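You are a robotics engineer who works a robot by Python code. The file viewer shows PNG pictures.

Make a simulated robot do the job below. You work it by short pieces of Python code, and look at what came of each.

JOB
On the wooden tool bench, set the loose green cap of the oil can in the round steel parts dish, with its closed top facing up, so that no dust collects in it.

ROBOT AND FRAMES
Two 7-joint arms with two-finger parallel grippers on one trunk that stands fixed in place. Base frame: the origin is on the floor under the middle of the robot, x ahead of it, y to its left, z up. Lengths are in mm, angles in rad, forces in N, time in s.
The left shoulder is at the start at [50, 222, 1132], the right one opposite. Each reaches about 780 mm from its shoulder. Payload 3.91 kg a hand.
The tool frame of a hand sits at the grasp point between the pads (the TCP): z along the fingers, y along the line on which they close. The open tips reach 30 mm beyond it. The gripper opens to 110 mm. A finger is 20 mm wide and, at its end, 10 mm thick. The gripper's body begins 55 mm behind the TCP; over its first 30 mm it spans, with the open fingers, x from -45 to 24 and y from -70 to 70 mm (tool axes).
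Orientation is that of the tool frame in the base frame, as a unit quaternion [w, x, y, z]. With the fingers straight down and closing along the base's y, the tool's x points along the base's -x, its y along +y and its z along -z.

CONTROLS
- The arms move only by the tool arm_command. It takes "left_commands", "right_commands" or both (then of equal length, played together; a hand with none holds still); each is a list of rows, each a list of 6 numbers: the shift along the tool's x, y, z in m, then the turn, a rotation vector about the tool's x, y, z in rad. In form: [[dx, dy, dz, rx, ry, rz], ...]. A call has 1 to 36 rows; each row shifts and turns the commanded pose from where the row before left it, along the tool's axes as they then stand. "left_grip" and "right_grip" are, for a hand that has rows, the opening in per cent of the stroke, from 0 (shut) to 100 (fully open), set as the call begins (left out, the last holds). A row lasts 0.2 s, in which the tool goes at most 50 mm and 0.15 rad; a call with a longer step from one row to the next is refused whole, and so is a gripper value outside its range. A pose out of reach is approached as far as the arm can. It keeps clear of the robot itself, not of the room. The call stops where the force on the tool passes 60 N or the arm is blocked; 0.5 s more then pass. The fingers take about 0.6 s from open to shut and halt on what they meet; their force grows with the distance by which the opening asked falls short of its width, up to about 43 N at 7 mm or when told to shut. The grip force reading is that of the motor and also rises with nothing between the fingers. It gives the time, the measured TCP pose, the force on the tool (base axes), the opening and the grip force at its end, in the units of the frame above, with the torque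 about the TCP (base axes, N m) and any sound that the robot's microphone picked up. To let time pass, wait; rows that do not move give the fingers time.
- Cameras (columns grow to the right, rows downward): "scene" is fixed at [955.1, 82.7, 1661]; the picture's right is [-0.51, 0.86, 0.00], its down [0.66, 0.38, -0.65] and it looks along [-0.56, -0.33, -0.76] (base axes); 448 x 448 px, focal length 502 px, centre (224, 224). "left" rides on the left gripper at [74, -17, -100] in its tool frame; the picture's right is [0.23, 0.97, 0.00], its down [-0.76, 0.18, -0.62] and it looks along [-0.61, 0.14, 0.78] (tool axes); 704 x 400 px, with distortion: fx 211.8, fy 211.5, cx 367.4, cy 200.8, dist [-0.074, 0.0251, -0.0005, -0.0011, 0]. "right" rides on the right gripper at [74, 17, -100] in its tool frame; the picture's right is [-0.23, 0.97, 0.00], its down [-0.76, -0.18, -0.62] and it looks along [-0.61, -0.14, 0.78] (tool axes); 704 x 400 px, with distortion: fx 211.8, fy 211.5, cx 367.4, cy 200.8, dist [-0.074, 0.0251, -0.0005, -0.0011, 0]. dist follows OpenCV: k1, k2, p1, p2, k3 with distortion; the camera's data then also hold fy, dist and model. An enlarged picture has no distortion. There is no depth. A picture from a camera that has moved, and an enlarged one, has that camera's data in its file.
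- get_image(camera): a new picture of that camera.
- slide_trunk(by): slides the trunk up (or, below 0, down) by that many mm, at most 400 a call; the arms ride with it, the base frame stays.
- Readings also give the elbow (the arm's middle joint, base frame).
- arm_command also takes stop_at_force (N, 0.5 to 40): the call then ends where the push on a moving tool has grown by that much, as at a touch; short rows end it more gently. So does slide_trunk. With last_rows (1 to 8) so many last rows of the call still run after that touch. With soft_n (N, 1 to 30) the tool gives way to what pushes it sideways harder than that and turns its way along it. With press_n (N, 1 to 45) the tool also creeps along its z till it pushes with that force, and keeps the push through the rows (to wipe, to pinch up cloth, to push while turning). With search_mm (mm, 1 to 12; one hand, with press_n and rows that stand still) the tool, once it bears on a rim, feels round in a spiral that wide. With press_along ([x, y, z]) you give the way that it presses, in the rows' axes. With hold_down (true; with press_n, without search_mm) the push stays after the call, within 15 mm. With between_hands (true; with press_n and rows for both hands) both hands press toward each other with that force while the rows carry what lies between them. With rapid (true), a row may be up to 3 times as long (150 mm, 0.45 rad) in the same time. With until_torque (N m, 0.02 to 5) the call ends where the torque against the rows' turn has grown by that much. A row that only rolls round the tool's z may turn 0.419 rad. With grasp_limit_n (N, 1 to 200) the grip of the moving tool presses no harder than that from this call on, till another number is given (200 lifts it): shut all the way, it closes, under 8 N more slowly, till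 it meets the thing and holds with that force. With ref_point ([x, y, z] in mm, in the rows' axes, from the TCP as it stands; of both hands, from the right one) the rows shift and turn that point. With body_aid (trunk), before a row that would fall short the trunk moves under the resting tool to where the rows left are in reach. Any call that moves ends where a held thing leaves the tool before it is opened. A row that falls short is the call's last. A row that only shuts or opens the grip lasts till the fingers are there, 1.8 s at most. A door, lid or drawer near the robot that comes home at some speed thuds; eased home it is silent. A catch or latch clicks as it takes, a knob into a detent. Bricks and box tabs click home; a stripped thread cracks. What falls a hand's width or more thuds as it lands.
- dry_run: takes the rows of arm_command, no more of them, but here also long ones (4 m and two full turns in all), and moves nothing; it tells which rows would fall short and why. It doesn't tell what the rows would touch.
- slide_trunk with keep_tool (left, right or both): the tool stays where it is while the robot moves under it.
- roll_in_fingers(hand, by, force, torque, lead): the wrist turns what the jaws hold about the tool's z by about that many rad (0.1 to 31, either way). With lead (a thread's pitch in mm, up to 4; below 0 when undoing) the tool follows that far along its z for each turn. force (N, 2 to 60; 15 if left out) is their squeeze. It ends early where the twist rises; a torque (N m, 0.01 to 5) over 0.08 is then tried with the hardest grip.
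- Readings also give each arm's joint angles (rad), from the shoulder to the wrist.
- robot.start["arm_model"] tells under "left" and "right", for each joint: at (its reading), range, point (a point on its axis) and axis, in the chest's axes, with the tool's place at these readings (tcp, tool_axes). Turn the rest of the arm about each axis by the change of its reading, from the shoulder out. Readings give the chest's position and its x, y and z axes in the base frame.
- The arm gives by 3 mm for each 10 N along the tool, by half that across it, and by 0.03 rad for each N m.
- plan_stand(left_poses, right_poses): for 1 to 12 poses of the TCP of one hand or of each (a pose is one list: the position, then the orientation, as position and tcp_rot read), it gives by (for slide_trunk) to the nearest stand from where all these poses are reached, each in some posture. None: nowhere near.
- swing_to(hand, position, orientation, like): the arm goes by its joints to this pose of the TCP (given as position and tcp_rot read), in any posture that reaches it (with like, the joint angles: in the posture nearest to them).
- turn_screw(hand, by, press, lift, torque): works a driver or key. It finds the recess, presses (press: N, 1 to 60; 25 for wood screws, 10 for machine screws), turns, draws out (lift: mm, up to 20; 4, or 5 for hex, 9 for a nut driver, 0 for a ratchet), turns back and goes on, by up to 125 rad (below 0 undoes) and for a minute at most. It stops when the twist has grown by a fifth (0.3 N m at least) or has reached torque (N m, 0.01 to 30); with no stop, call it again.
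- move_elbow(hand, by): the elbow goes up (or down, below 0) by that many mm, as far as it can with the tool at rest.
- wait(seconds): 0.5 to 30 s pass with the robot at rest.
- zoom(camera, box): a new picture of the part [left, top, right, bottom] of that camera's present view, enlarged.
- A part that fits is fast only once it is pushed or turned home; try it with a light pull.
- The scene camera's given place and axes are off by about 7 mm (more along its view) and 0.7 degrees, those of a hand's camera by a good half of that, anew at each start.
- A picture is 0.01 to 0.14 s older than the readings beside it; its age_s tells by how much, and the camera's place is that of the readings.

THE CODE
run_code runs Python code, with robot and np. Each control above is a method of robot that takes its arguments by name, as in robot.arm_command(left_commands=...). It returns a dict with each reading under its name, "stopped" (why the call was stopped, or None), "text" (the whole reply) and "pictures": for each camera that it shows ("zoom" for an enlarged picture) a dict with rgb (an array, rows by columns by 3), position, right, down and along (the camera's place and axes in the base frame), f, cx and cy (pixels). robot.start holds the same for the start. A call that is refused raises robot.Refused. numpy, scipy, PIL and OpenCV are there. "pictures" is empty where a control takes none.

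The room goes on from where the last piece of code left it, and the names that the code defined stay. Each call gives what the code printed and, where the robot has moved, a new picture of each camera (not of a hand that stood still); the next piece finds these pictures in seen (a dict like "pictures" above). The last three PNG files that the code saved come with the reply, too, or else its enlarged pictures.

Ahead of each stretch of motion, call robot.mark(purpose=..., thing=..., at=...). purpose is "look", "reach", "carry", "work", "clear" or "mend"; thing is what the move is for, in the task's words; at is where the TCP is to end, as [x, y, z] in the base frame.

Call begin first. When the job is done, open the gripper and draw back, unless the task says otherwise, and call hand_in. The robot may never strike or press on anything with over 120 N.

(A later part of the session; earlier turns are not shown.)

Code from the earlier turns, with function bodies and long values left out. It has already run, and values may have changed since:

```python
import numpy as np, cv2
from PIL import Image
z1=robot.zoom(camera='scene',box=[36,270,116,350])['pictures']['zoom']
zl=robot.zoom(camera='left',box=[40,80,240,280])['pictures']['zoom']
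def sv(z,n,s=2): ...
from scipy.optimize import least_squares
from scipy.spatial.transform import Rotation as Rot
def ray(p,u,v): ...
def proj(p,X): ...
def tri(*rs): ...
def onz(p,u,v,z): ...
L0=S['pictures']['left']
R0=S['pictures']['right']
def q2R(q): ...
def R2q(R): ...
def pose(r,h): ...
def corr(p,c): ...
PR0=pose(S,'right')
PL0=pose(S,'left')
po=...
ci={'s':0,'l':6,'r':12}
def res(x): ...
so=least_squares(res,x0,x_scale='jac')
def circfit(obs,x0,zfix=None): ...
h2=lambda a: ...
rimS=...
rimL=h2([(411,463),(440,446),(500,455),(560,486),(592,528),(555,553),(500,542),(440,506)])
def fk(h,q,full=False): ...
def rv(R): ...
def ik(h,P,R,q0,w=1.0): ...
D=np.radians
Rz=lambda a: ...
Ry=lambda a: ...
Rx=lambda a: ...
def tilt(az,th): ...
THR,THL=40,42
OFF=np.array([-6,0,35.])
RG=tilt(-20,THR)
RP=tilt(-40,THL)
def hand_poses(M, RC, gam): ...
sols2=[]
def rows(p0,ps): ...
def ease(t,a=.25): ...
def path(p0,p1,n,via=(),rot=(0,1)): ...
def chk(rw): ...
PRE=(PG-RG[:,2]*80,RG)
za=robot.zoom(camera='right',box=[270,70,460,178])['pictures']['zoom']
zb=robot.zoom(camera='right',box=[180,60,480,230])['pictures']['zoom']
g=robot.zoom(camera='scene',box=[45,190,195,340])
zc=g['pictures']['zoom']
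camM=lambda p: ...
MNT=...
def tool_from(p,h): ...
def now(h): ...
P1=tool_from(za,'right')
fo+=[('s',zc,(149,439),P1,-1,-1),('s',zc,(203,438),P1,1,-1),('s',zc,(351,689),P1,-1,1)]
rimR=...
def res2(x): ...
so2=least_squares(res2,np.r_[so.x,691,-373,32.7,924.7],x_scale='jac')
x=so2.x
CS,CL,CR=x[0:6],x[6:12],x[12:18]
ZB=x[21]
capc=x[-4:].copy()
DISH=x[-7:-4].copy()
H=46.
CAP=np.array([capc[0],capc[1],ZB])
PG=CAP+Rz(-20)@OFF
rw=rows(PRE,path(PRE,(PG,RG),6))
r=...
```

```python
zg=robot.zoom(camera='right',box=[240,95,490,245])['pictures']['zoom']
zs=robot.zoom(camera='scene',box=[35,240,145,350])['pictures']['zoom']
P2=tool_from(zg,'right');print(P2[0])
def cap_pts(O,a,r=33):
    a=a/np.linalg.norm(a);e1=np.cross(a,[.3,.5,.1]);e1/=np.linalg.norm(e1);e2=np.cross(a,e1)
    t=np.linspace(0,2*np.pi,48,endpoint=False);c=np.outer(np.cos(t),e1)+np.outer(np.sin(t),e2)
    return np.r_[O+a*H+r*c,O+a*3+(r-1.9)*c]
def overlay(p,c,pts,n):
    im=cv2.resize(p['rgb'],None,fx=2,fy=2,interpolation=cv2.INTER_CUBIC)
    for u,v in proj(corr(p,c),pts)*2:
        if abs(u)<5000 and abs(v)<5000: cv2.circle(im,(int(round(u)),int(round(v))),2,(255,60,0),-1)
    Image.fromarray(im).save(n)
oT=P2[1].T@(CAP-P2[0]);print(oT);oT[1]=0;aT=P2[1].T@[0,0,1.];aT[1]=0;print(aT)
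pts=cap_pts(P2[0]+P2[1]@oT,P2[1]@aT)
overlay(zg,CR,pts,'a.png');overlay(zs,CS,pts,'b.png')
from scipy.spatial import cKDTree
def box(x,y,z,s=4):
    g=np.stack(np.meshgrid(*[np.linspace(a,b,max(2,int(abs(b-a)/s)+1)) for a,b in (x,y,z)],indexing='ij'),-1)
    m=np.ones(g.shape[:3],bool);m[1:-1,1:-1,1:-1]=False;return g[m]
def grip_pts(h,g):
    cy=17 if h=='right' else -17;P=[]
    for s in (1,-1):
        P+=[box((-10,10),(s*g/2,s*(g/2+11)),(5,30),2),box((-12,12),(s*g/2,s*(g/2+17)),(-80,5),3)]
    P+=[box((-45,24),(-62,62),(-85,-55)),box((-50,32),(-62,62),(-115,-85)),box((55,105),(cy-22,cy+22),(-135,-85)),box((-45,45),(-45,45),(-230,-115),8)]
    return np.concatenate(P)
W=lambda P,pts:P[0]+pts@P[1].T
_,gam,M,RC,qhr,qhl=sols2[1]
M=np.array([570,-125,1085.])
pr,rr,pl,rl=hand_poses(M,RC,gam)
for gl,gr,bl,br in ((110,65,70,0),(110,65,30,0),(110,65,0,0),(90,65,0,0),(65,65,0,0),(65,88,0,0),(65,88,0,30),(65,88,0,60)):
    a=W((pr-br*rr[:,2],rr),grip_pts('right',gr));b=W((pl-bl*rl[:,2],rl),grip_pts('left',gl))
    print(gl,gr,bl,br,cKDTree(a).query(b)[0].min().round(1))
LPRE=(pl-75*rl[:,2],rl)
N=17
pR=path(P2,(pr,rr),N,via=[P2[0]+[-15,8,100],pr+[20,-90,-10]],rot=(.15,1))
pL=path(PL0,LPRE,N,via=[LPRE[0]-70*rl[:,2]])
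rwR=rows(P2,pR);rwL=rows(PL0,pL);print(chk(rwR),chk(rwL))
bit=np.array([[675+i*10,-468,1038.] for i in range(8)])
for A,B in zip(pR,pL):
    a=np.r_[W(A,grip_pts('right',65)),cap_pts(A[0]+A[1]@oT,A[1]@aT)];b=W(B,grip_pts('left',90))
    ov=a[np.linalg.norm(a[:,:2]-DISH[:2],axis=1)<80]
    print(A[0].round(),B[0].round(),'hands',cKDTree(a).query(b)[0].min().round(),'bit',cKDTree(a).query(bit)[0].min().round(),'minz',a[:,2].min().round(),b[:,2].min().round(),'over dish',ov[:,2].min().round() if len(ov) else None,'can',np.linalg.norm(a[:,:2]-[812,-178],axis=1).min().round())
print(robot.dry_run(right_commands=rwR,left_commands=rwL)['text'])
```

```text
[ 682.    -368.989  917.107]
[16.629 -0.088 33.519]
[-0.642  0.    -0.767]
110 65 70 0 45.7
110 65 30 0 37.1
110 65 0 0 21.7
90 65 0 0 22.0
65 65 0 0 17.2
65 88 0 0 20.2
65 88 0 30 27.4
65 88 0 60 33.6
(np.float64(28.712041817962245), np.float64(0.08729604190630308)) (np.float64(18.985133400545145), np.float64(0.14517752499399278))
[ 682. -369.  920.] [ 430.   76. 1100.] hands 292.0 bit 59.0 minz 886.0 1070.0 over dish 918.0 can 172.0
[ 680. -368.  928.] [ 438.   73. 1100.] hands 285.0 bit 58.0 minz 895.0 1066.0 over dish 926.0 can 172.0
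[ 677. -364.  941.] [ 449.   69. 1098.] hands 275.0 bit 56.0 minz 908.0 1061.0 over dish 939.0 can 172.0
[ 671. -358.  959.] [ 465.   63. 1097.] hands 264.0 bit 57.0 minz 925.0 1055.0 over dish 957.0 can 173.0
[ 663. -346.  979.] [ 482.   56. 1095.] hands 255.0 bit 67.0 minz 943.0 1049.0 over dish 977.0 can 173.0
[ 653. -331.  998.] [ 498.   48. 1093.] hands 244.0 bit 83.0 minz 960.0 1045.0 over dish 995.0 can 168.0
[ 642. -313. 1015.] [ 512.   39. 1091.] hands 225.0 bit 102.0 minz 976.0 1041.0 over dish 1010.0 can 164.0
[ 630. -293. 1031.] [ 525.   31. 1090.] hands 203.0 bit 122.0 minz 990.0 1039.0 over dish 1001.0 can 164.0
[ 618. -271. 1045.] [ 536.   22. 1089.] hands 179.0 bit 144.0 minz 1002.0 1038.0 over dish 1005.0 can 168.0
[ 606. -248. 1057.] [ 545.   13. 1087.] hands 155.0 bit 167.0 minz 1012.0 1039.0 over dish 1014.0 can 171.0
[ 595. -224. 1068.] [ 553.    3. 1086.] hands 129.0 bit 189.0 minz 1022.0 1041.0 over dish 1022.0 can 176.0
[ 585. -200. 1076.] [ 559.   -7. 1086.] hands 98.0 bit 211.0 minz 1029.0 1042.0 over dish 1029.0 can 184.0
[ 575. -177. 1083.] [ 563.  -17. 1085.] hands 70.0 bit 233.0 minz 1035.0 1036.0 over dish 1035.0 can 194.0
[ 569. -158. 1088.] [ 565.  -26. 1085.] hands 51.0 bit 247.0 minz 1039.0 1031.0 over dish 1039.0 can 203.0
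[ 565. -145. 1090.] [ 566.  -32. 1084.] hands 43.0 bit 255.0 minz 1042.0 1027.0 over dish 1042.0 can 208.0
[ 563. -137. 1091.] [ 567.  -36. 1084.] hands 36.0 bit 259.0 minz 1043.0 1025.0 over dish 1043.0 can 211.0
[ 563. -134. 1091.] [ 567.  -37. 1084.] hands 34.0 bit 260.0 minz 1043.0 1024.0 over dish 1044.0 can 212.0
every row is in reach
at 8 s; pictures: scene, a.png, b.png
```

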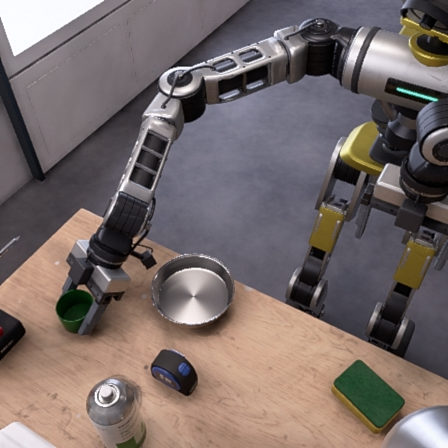

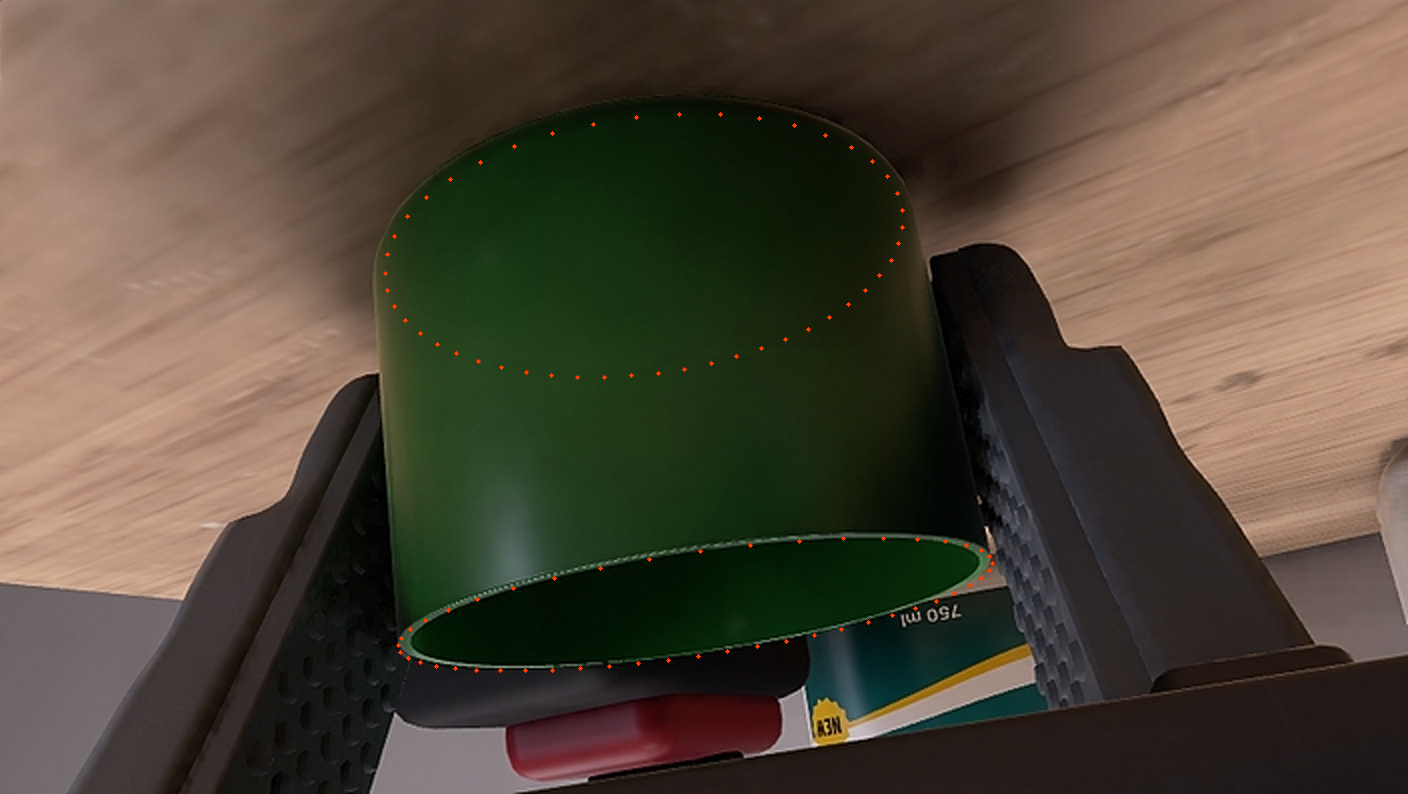

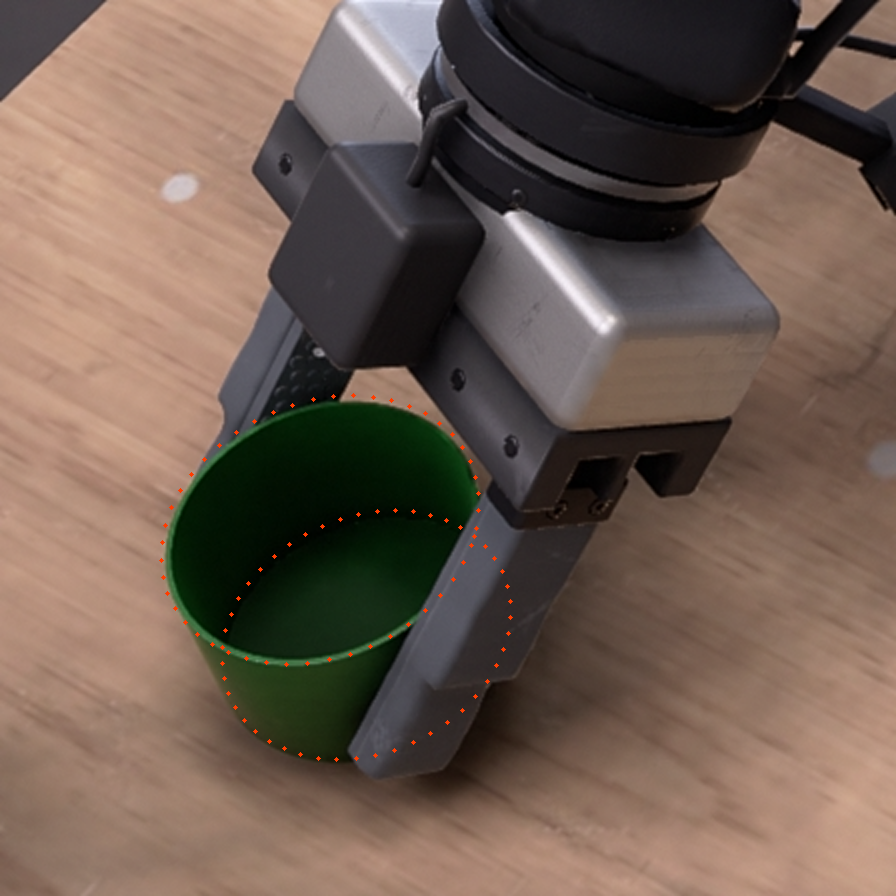

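```python
N=18
pR=path(P2,(pr,rr),N,via=[P2[0]+[-5,0,105],pr+[20,-90,-10]],rot=(.15,1))
pL=path(PL0,LPRE,N,via=[LPRE[0]-70*rl[:,2]])
rwR=rows(P2,pR);rwL=rows(PL0,pL);print(chk(rwR),chk(rwL))
robot.mark(purpose='carry',thing='green cap of the oil can',at=[float(v) for v in pr])
r=robot.arm_command(right_commands=rwR,left_commands=rwL,left_grip=88);print(r['text']);print(pr,LPRE[0])
```

```text
(np.float64(27.69099147467143), np.float64(0.08244626180039738)) (np.float64(17.86623226131978), np.float64(0.137112106938771))
time: 12.0
left_position: [567.7, -36.7, 1086.2]
left_tcp_rot: [0.419, 0.457, -0.552, 0.558]
left_contact_force: [-0.2, -0.5, 0.0]
left_torque: [0.01, -0.03, 0.0]
left_grip_width: 96.9
left_gripper_force: 0.1
left_joint angles: [1.222, 0.363, -1.059, 1.148, -0.654, 0.892, -1.534]
left_elbow: [322.2, 310.2, 1044.2]
right_position: [563.3, -135.4, 1088.9]
right_tcp_rot: [0.397, 0.079, 0.814, 0.416]
right_contact_force: [0.6, -0.7, 0.6]
right_torque: [0.03, 0.02, -0.02]
right_grip_width: 65.2
right_gripper_force: 11.6
right_joint angles: [1.426, 0.977, -1.316, 1.869, -1.93, 0.525, -1.899]
right_elbow: [231.0, -456.0, 1110.9]
left joints allow a turn about the tool's z of: [1.571, -5.236]
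right joints allow a turn about the tool's z of: [5.934, -2.443]
trunk travel left (down, up): [-374.0, 108.0]
chest position: [0.1, 0.6, 1132.4]
chest axes: [[1.0, 0.0, 0.0], [0.0, 1.0, 0.0], [0.0, 0.0, 1.0]]
[ 562.758 -134.446 1091.191] [ 566.761  -37.059 1084.093]
at 12 s; pictures: scene, right, left
```

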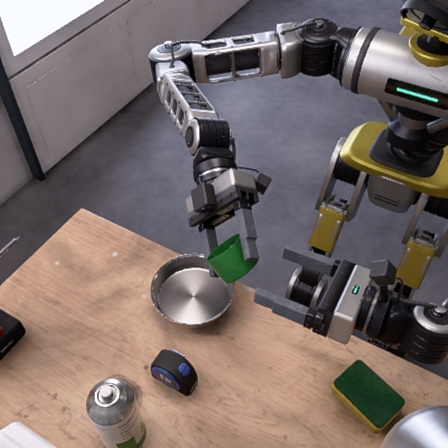

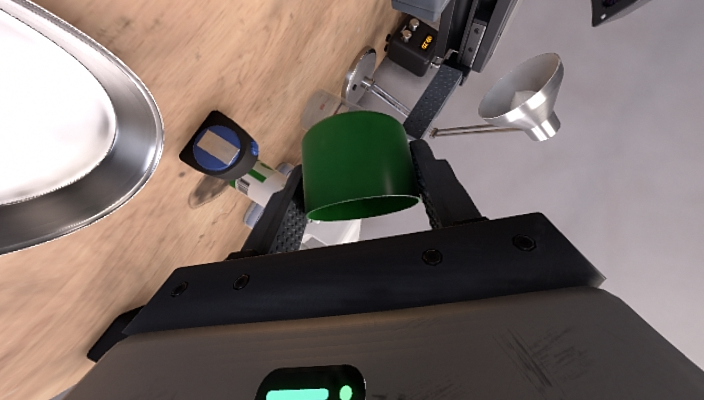

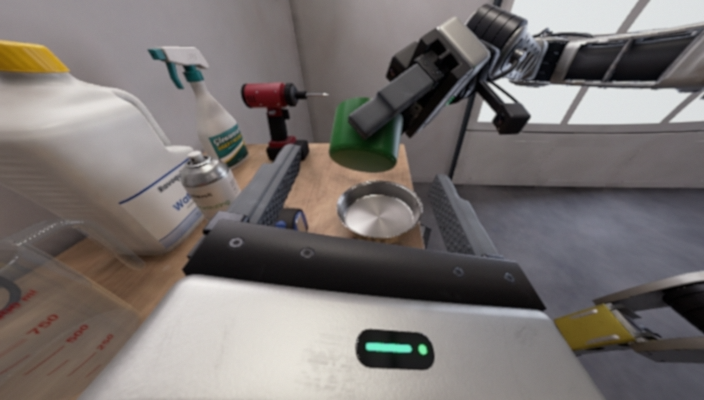

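```python
zh=robot.zoom(camera='left',box=[260,85,490,245])['pictures']['zoom']
zs=robot.zoom(camera='scene',box=[185,195,325,335])['pictures']['zoom']
P3=now('right');L3=tool_from(zh,'left');print(P3[0],L3[0])
O=P3[0]+P3[1]@oT;A=P3[1]@aT;A/=np.linalg.norm(A)
t=np.linspace(0,2*np.pi,60);ring=np.stack([DISH[0]+75*np.cos(t),DISH[1]+75*np.sin(t),0*t+921.5],1)
overlay(zh,CL,np.r_[cap_pts(O,A),ring,[DISH]],'a.png');overlay(zs,CS,cap_pts(O,A),'b.png')
RCn=P3[1]@tilt(0,THR).T
print(RCn[:,2],A)
_,_,pl2,rl2=hand_poses(O+A*H/2,RCn,gam);print(pl2,pl,L3[1].T@(pl2-L3[0]),rv(L3[1].T@rl2))
```

```text
[ 566.119 -135.658 1088.321] [ 567.503  -37.231 1084.035]
[-0.115 -0.767  0.631] [-0.116 -0.767  0.631]
[ 576.381 -112.001 1078.754] [ 570.212 -111.948 1081.902] [-4.479 -4.62  75.206] [ 0.003 -0.001 -0.008]
at 12 s; pictures: a.png, b.png
```

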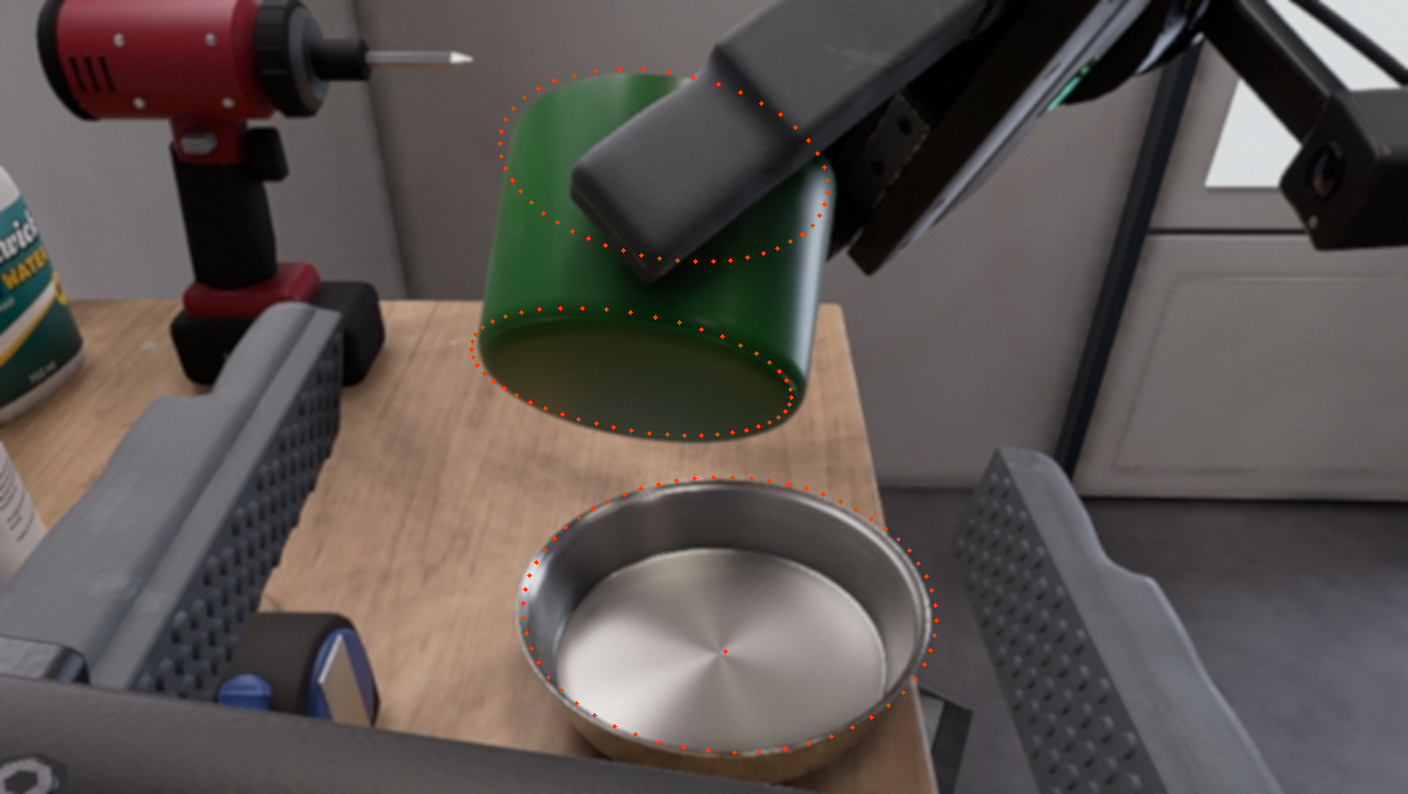

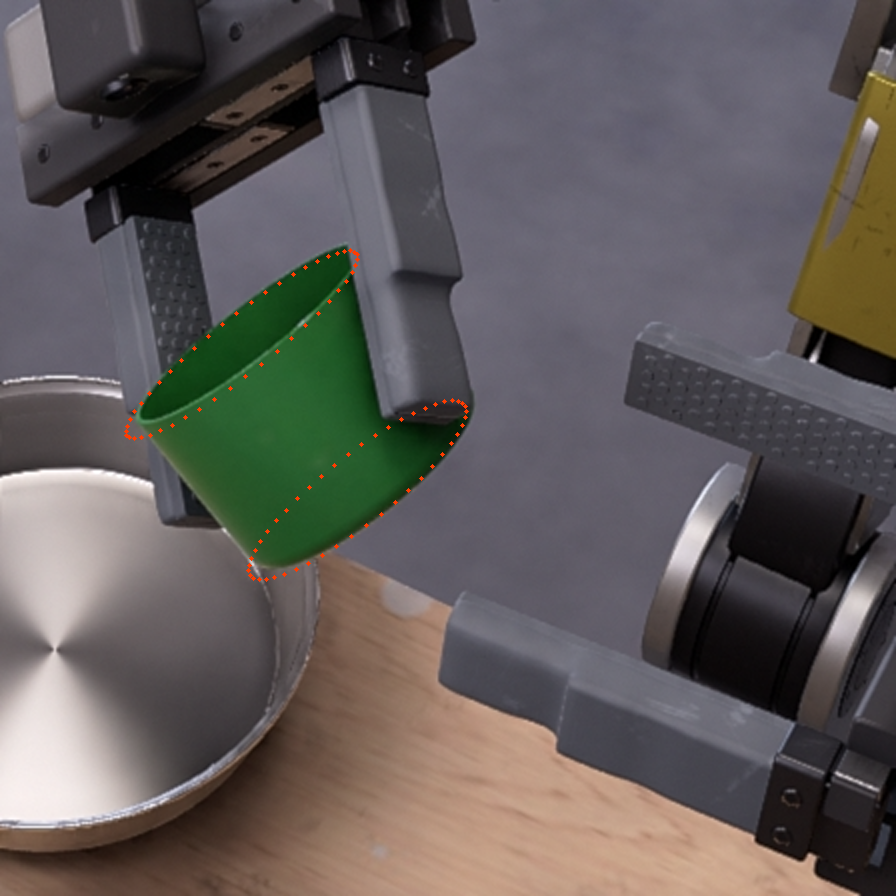

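```python
pl3=pl2+L3[1]@[-.5,1.5,0]
rw=rows(L3,path(L3,(pl3,rl2),6));print(chk(rw))
robot.mark(purpose='reach',thing='green cap of the oil can',at=[float(v) for v in pl3])
r=robot.arm_command(left_commands=rw);print(r['stopped'],r['left_position'],r['left_contact_force'],r['right_position'],r['right_contact_force'],pl3)
zh=robot.zoom(camera='left',box=[260,105,490,265])['pictures']['zoom']
zs=robot.zoom(camera='scene',box=[185,195,325,335])['pictures']['zoom']
P3=now('right');L4=now('left');O=P3[0]+P3[1]@oT;A=P3[1]@aT
print(L4[0],L4[1].T@(O+A*H/2-L4[0]),L4[1].T@A)
tips=W(L4,np.array([[sx*9.5,sy*49.5,30] for sx in (1,-1) for sy in (1,-1)]))
overlay(zh,CL,np.r_[cap_pts(O,A),tips],'a.png');overlay(zs,CS,np.r_[cap_pts(O,A),tips],'b.png')
```

```text
(np.float64(16.763383813846186), np.float64(0.0017606845497882679))
None [573.8, -113.6, 1078.0] [0.6, 0.9, -0.6] [563.3, -135.5, 1088.9] [0.2, -0.1, 0.5] [ 575.04  -112.039 1077.917]
[ 573.776 -112.283 1076.941] [ 4.853 -2.915 12.864] [0.671 0.006 0.741]
at 14 s; pictures: scene, left, a.png, b.png
```

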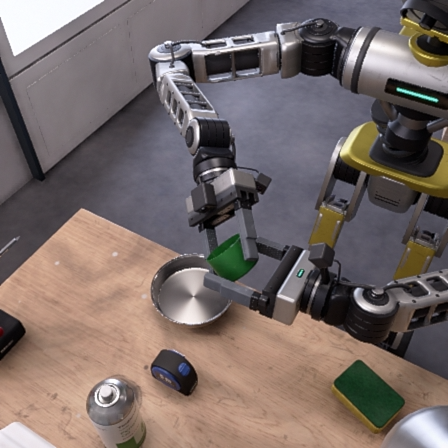

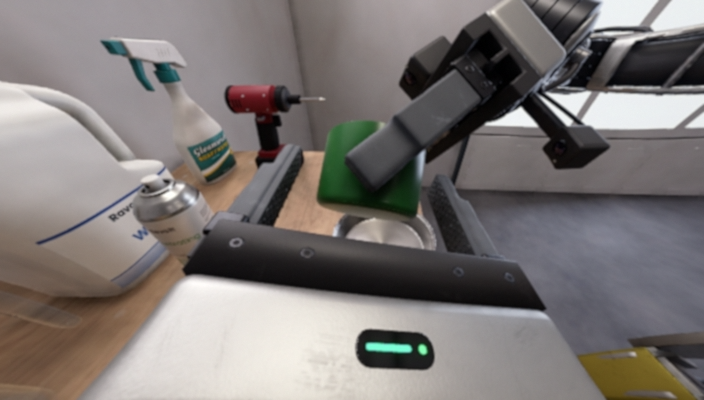

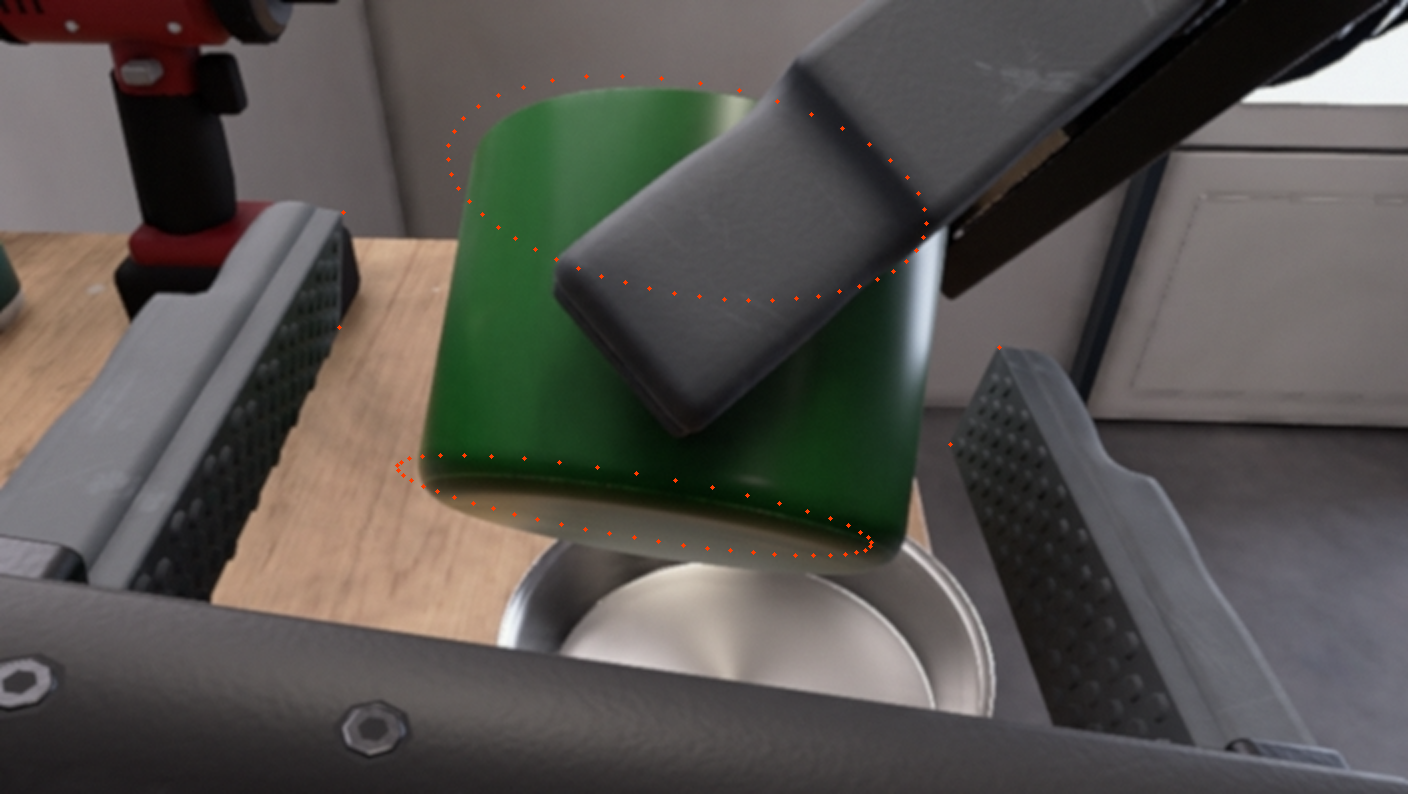

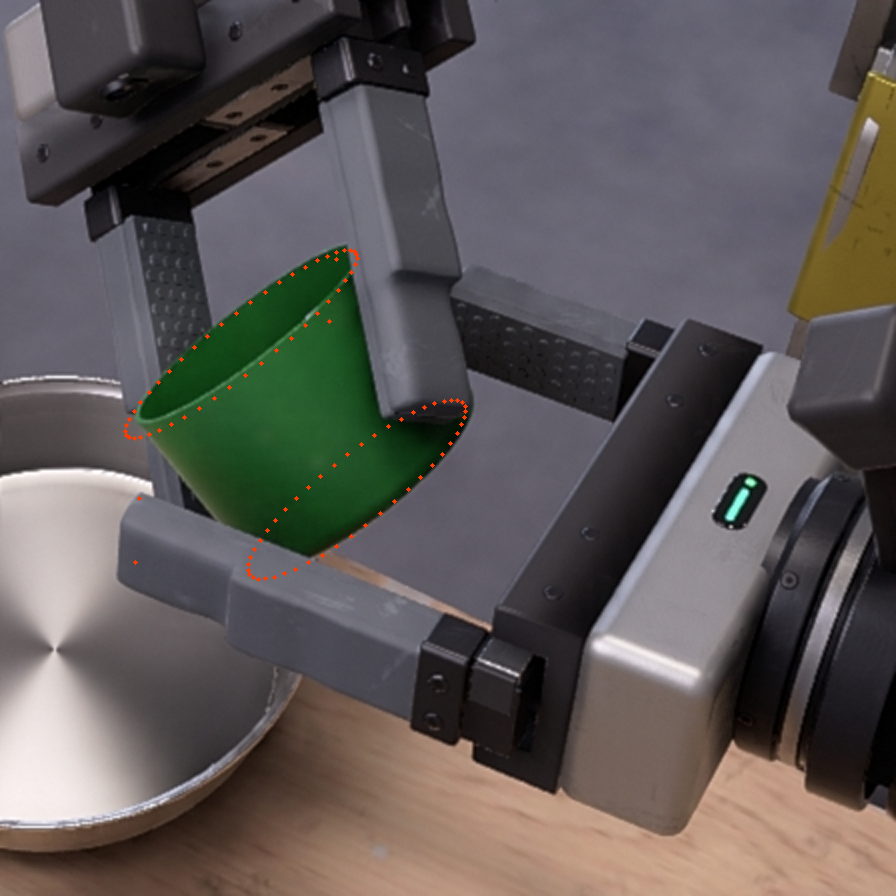

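```python
r=robot.arm_command(left_commands=[[0]*6],left_grip=0,grasp_limit_n=12);print(r['text'])
P4=now('right');L5=now('left')
RB=(P4[0]-70*P4[1][:,2],P4[1])
RPARK=(np.array([400,-370,1110.]),tilt(20,25))
pRb=path(P4,RPARK,11,via=[P4[0]-140*P4[1][:,2]],rot=(.25,1))
rw=rows(P4,pRb);print(chk(rw),robot.dry_run(right_commands=rw)['text'])
b=W(L5,grip_pts('left',65));O=P4[0]+P4[1]@oT;A=P4[1]@aT;cp=cap_pts(O,A);cp=np.concatenate([cp[:48]*s+cp[48:]*(1-s) for s in np.linspace(0,1,10)])
for Aa in pRb:
    T=cKDTree(W(Aa,grip_pts('right',92)));print(Aa[0].round(),T.query(b)[0].min().round(),T.query(cp)[0].min().round())
```

```text
time: 16.1
left_position: [574.0, -113.2, 1078.5]
left_tcp_rot: [0.421, 0.462, -0.549, 0.555]
left_contact_force: [-1.1, 0.8, 0.9]
left_mean force: [-0.41, -0.07, 0.02]
left_torque: [0.01, 0.0, 0.01]
left_grip_width: 65.1
left_gripper_force: 11.3
left_joint angles: [1.253, 0.154, -1.087, 0.979, -0.695, 0.831, -1.55]
left_elbow: [333.8, 250.8, 1046.5]
right_position: [563.7, -135.6, 1089.0]
right_tcp_rot: [0.398, 0.08, 0.814, 0.415]
right_contact_force: [1.0, -0.2, 0.2]
right_mean force: [0.19, -0.02, -0.06]
right_torque: [-0.01, -0.03, -0.02]
right_grip_width: 65.2
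right_gripper_force: 11.2
right_joint angles: [1.426, 0.976, -1.316, 1.868, -1.93, 0.525, -1.897]
right_elbow: [232.6, -458.7, 1111.5]
left joints allow a turn about the tool's z of: [1.571, -5.236]
trunk travel left (down, up): [-374.0, 108.0]
chest position: [0.1, 0.6, 1132.4]
chest axes: [[1.0, 0.0, 0.0], [0.0, 1.0, 0.0], [0.0, 0.0, 1.0]]
(np.float64(36.90422528885983), np.float64(0.1567612472664884)) every row is in reach
[ 562. -140. 1091.] 26.0 13.0
[ 549. -152. 1096.] 31.0 12.0
[ 528. -172. 1104.] 37.0 18.0
[ 506. -197. 1111.] 52.0 40.0
[ 485. -223. 1116.] 67.0 65.0
[ 465. -252. 1119.] 90.0 90.0
[ 446. -282. 1119.] 115.0 119.0
[ 428. -314. 1117.] 146.0 151.0
[ 412. -344. 1114.] 179.0 184.0
[ 403. -363. 1111.] 202.0 206.0
[ 400. -370. 1110.] 210.0 214.0
at 16 s; pictures: scene, left
```

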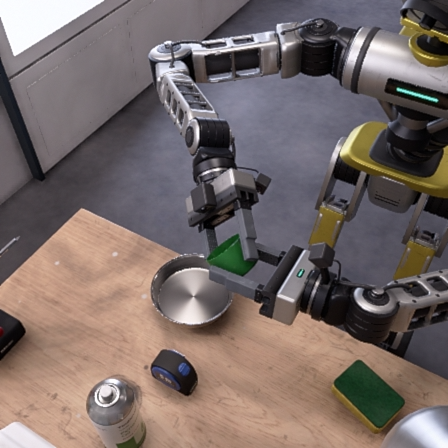

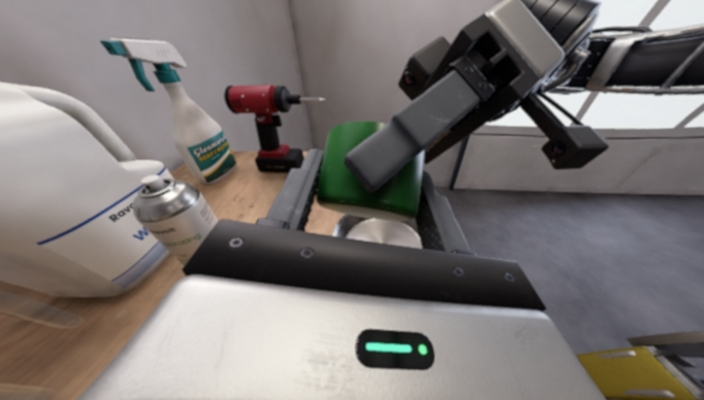

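```python
RPARK=(np.array([420,-350,1110.]),tilt(25,30))
robot.mark(purpose='clear',thing='green cap of the oil can',at=[float(v) for v in RPARK[0]])
pRb=path(P4,RPARK,11,via=[P4[0]-140*P4[1][:,2]],rot=(.25,1))
rw=[[0]*6]*3+rows(P4,pRb);print(chk(rw))
r=robot.arm_command(right_commands=[[0]*6],right_grip=88);print(r['stopped'],r['right_grip_width'],r['left_grip_width'],r['left_gripper_force'])
if r['right_grip_width']>85 and r['left_grip_width']>60:
    r=robot.arm_command(right_commands=rw[3:]);print(r['text'])
zh=robot.zoom(camera='left',box=[260,105,490,265])['pictures']['zoom']
zs=robot.zoom(camera='scene',box=[195,215,295,315])['pictures']['zoom']
L6=now('left')
mL=np.array([3,0,12.5]);aL=np.array([np.sin(D(42)),0,np.cos(D(42))])
pts=cap_pts(L6[0]+L6[1]@(mL-aL*H/2),L6[1]@aL)
overlay(zh,CL,pts,'a.png');overlay(zs,CS,pts,'b.png')
```

```text
(np.float64(32.16834792715731), np.float64(0.15355109972766118))
None 97.1 65.1 10.5
Traceback (most recent call last):
  File "code21", line 8, in <module>
    r=robot.arm_command(right_commands=rw[3:]);print(r['text'])
Refused: row 6 steps farther than a row can; nothing moved
at 17 s; pictures: scene, right
```

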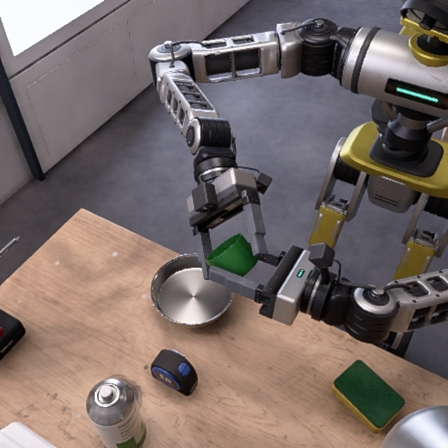

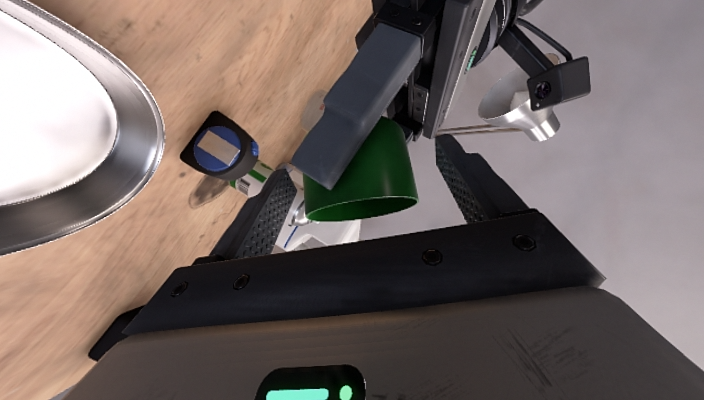

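```python
P4=now('right')
rw=rows(P4,path(P4,RPARK,12,via=[P4[0]-140*P4[1][:,2]],rot=(.25,1)));print(chk(rw))
r=robot.arm_command(right_commands=rw);print(r['text'])
zh=robot.zoom(camera='left',box=[260,105,490,265])['pictures']['zoom']
zs=robot.zoom(camera='scene',box=[195,215,295,315])['pictures']['zoom']
L6=now('left')
mL=np.array([3,0,12.5]);aL=np.array([np.sin(D(42)),0,np.cos(D(42))])
pts=cap_pts(L6[0]+L6[1]@(mL-aL*H/2),L6[1]@aL)
overlay(zh,CL,pts,'a.png');overlay(zs,CS,pts,'b.png')
```

```text
(np.float64(29.548626341516286), np.float64(0.14059583614758125))
time: 19.4
left_position: [573.6, -112.6, 1079.1]
left_tcp_rot: [0.42, 0.462, -0.549, 0.556]
left_contact_force: [0.4, -0.1, -0.7]
left_torque: [0.0, -0.02, -0.01]
left_grip_width: 65.1
left_gripper_force: 10.5
left_joint angles: [1.253, 0.152, -1.087, 0.976, -0.695, 0.833, -1.552]
left_elbow: [333.8, 250.8, 1046.5]
right_position: [420.9, -350.4, 1109.9]
right_tcp_rot: [0.254, -0.209, 0.942, 0.059]
right_contact_force: [0.4, 0.0, 0.8]
right_torque: [-0.03, -0.02, 0.02]
right_grip_width: 97.1
right_gripper_force: 0.0
right_joint angles: [1.634, 1.429, -1.134, 1.953, -1.424, 1.503, -3.018]
right_elbow: [109.2, -515.3, 1143.5]
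right joints allow a turn about the tool's z of: [5.934, 0.0]
trunk travel left (down, up): [-374.0, 108.0]
chest position: [-0.0, 0.5, 1132.4]
chest axes: [[1.0, 0.0, 0.0001], [0.0, 1.0, 0.0001], [-0.0001, -0.0001, 1.0]]
at 19 s; pictures: scene, right, a.png, b.png
```

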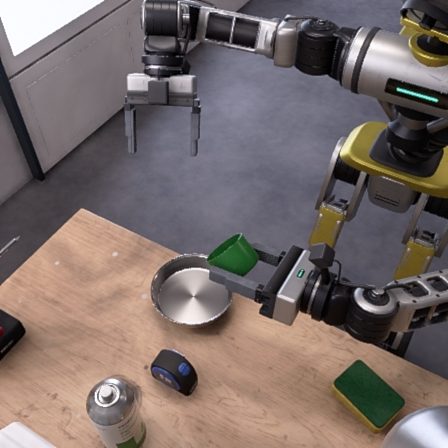

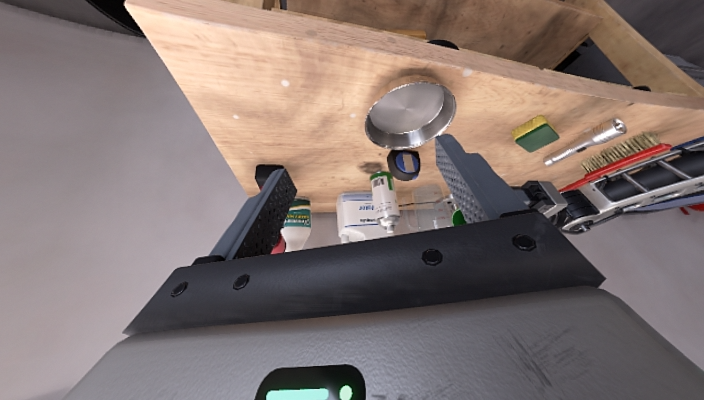

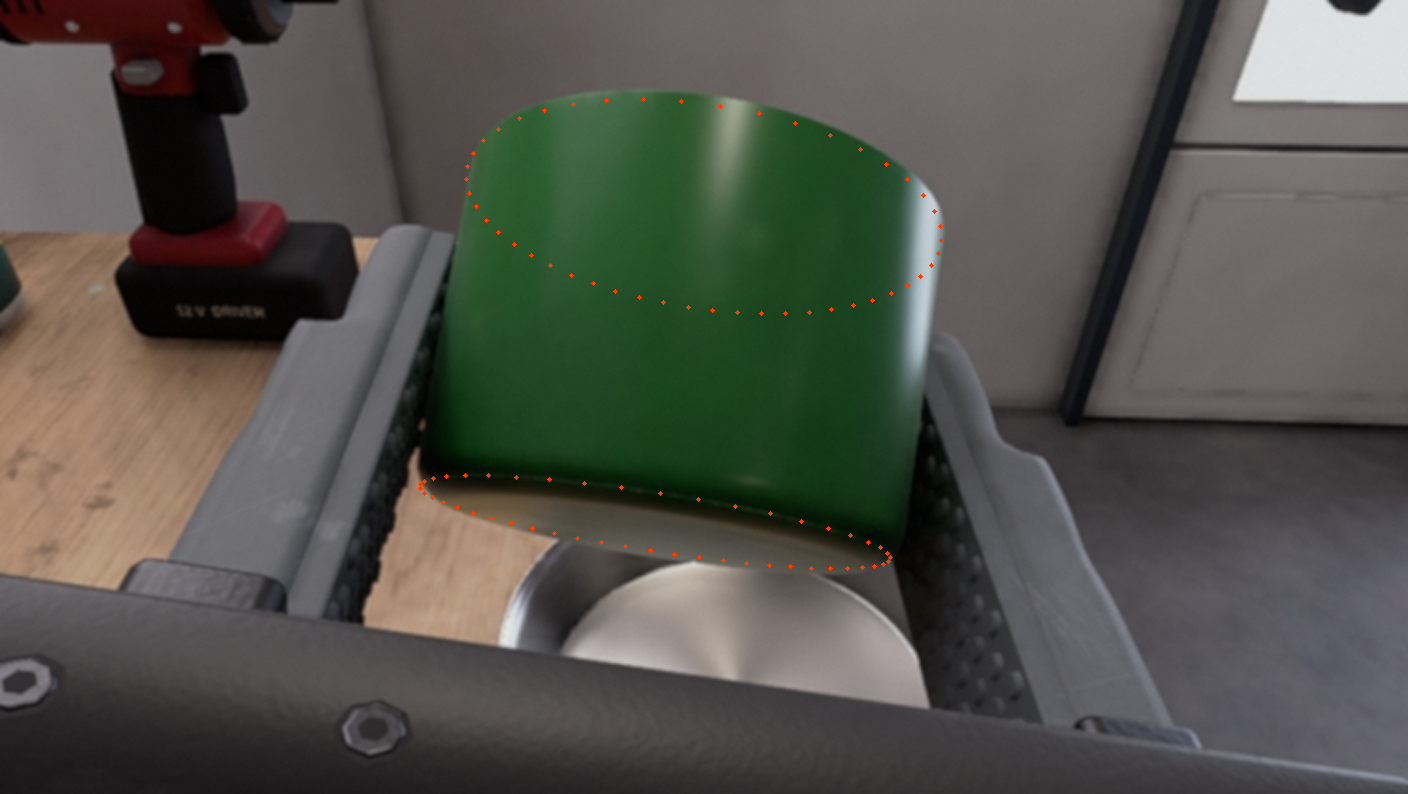

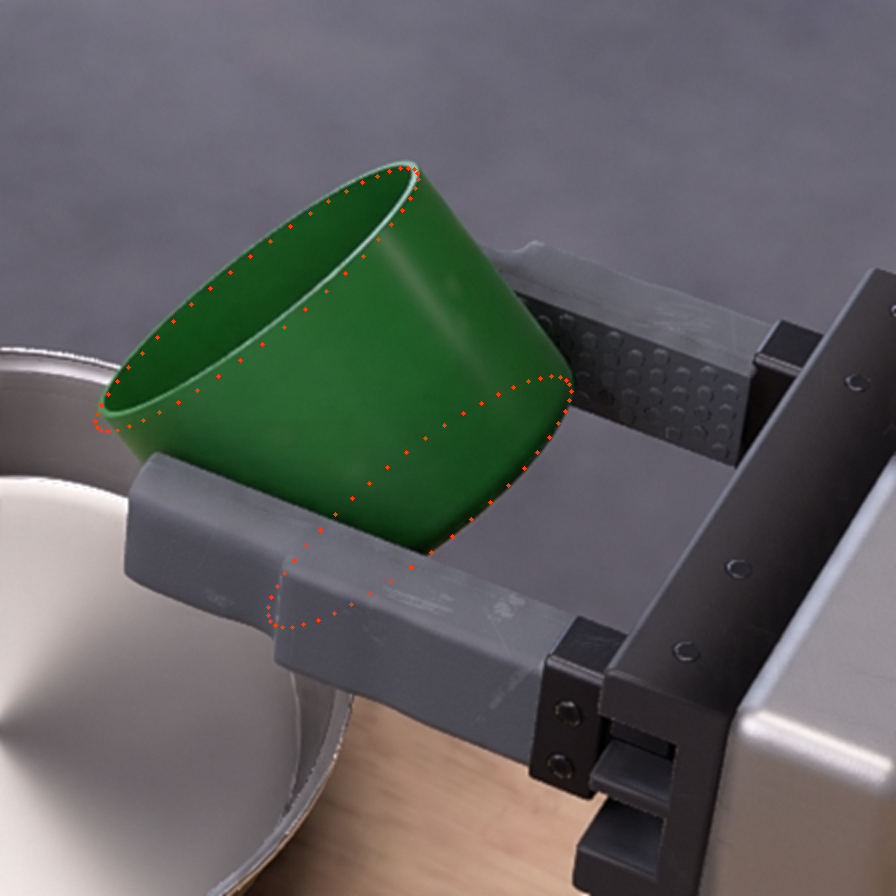

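```python
rimT=mL+aL*23.7
PP=DISH-RP@rimT;print(PP,RP@aL)
HOV=(PP+[0,0,12],RP)
pL=path(L6,HOV,17,via=[PP+[0,10,135],PP+[0,0,90]],rot=(0,.75))
rw=rows(L6,pL);c=chk(rw);print(c)
t=np.linspace(0,2*np.pi,120);dishp=np.concatenate([np.stack([DISH[0]+(63+11*s)*np.cos(t),DISH[1]+(63+11*s)*np.sin(t),0*t+892+30*s],1) for s in np.linspace(0,1,8)])
TR=cKDTree(W(now('right'),grip_pts('right',97)))
ok=True
for Aa in pL+[(PP,RP)]:
    a=np.r_[W(Aa,grip_pts('left',65)),cap_pts(Aa[0]+Aa[1]@(mL-aL*H/2),Aa[1]@aL)]
    dd=cKDTree(a).query(dishp)[0].min();ok&=dd>8
    print(Aa[0].round(),dd.round(),a[:,2].min().round(),TR.query(a)[0].min().round())
print('open',[(g,cKDTree(W((PP,RP),grip_pts('left',g))).query(dishp)[0].min().round()) for g in (76,80,86)])
d=robot.dry_run(left_commands=rw+rows(HOV,[(PP-[0,0,5],RP)]));print(d['text'])
if ok and 'every row' in d['text'] and c[1]<.15:
    robot.mark(purpose='carry',thing='green cap of the oil can',at=[float(v) for v in PP])
    r=robot.arm_command(left_commands=rw);print(r['text'])
    zh=robot.zoom(camera='left',box=[220,40,530,265])['pictures']['zoom']
    zs=robot.zoom(camera='scene',box=[136,224,258,346])['pictures']['zoom']
    zq=robot.zoom(camera='right',box=[350,65,480,165])['pictures']['zoom']
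    L7=now('left');print(L7[0],HOV[0])
    pts=np.r_[cap_pts(L7[0]+L7[1]@(rimT-aL*H),L7[1]@aL),dishp[:120:3]]
    overlay(zh,CL,pts,'a.png');overlay(zs,CS,pts,'b.png');overlay(zq,CR,pts,'c.png')
```

```text
[ 551.256 -212.502  926.694] [ 0.  0. -1.]
(np.float64(16.420372843852615), np.float64(0.2558346961756894))
[ 574. -114. 1078.] 122.0 1018.0 181.0
[ 572. -122. 1076.] 119.0 1017.0 177.0
[ 569. -133. 1074.] 113.0 1017.0 172.0
[ 565. -147. 1069.] 102.0 1018.0 165.0
[ 562. -162. 1063.] 92.0 1011.0 153.0
[ 559. -174. 1055.] 85.0 1002.0 140.0
[ 557. -184. 1047.] 79.0 994.0 133.0
[ 555. -193. 1037.] 73.0 985.0 126.0
[ 554. -199. 1026.] 66.0 977.0 109.0
[ 553. -204. 1014.] 60.0 969.0 97.0
[ 552. -208. 1001.] 53.0 962.0 92.0
[ 552. -210.  986.] 45.0 951.0 84.0
[ 551. -212.  971.] 36.0 937.0 82.0
[ 551. -212.  957.] 30.0 923.0 83.0
[ 551. -212.  947.] 27.0 913.0 85.0
[ 551. -212.  941.] 24.0 907.0 87.0
[ 551. -213.  939.] 23.0 904.0 88.0
[ 551. -213.  927.] 19.0 892.0 93.0
open [(76, np.float64(14.0)), (80, np.float64(13.0)), (86, np.float64(10.0))]
every row is in reach
at 19 s; pictures: scene
```

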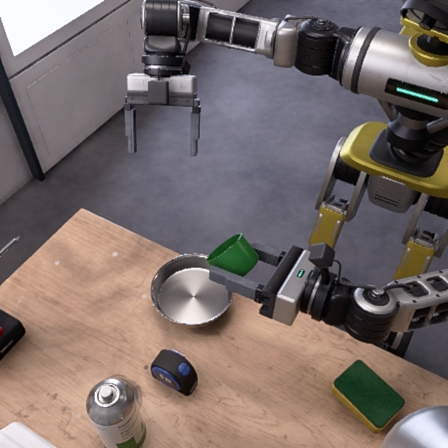

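```python
pL=path(L6,HOV,27,via=[PP+[0,10,135],PP+[0,0,90]],rot=(0,.84))
rw=rows(L6,pL);c=chk(rw);print(c)
dm=[]
for Aa in pL:
    a=np.r_[W(Aa,grip_pts('left',65)),cap_pts(Aa[0]+Aa[1]@(mL-aL*H/2),Aa[1]@aL)]
    dm.append((cKDTree(a).query(dishp)[0].min(),a[:,2].min(),TR.query(a)[0].min()))
dm=np.min(dm,0);print(dm)
d=robot.dry_run(left_commands=rw+rows(HOV,[(PP-[0,0,5],RP)]));print(d['text'])
if dm[0]>12 and 'every row' in d['text'] and c[1]<.15:
    robot.mark(purpose='carry',thing='green cap of the oil can',at=[float(v) for v in PP])
    r=robot.arm_command(left_commands=rw);print(r['text'])
    zh=robot.zoom(camera='left',box=[220,40,530,265])['pictures']['zoom']
    zs=robot.zoom(camera='scene',box=[136,224,258,346])['pictures']['zoom']
    zq=robot.zoom(camera='right',box=[350,65,480,165])['pictures']['zoom']
    L7=now('left');print(L7[0],HOV[0])
    pts=np.r_[cap_pts(L7[0]+L7[1]@(rimT-aL*H),L7[1]@aL),dishp[:120:3]]
    overlay(zh,CL,pts,'a.png');overlay(zs,CS,pts,'b.png');overlay(zq,CR,pts,'c.png')
```

```text
(np.float64(10.46825438624486), np.float64(0.14382241517813257))
[ 23.458 904.397  83.27 ]
every row is in reach
time: 25.0
left_position: [550.6, -213.3, 939.8]
left_tcp_rot: [0.335, 0.319, 0.878, -0.126]
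left_contact_force: [-0.5, 0.3, -0.3]
left_torque: [-0.01, -0.05, 0.02]
left_grip_width: 65.2
left_gripper_force: 11.1
left_joint angles: [1.623, -0.271, -1.871, 0.953, -1.822, 0.733, -2.391]
left_elbow: [333.4, 121.5, 1140.4]
right_position: [421.2, -350.1, 1109.5]
right_tcp_rot: [0.254, -0.208, 0.943, 0.06]
right_contact_force: [0.9, -0.1, -0.3]
right_torque: [0.01, -0.03, -0.02]
right_grip_width: 97.1
right_gripper_force: 0.1
right_joint angles: [1.634, 1.429, -1.134, 1.953, -1.426, 1.503, -3.014]
right_elbow: [109.2, -515.3, 1143.5]
left joints allow a turn about the tool's z of: [0.524, -5.76]
trunk travel left (down, up): [-374.0, 108.0]
chest position: [0.1, 0.5, 1132.4]
chest axes: [[1.0, 0.0, 0.0], [0.0, 1.0, 0.0001], [0.0, -0.0001, 1.0]]
[ 552.444 -214.018  939.212] [ 551.256 -212.502  938.694]
at 25 s; pictures: scene, left, a.png, b.png, c.png
```

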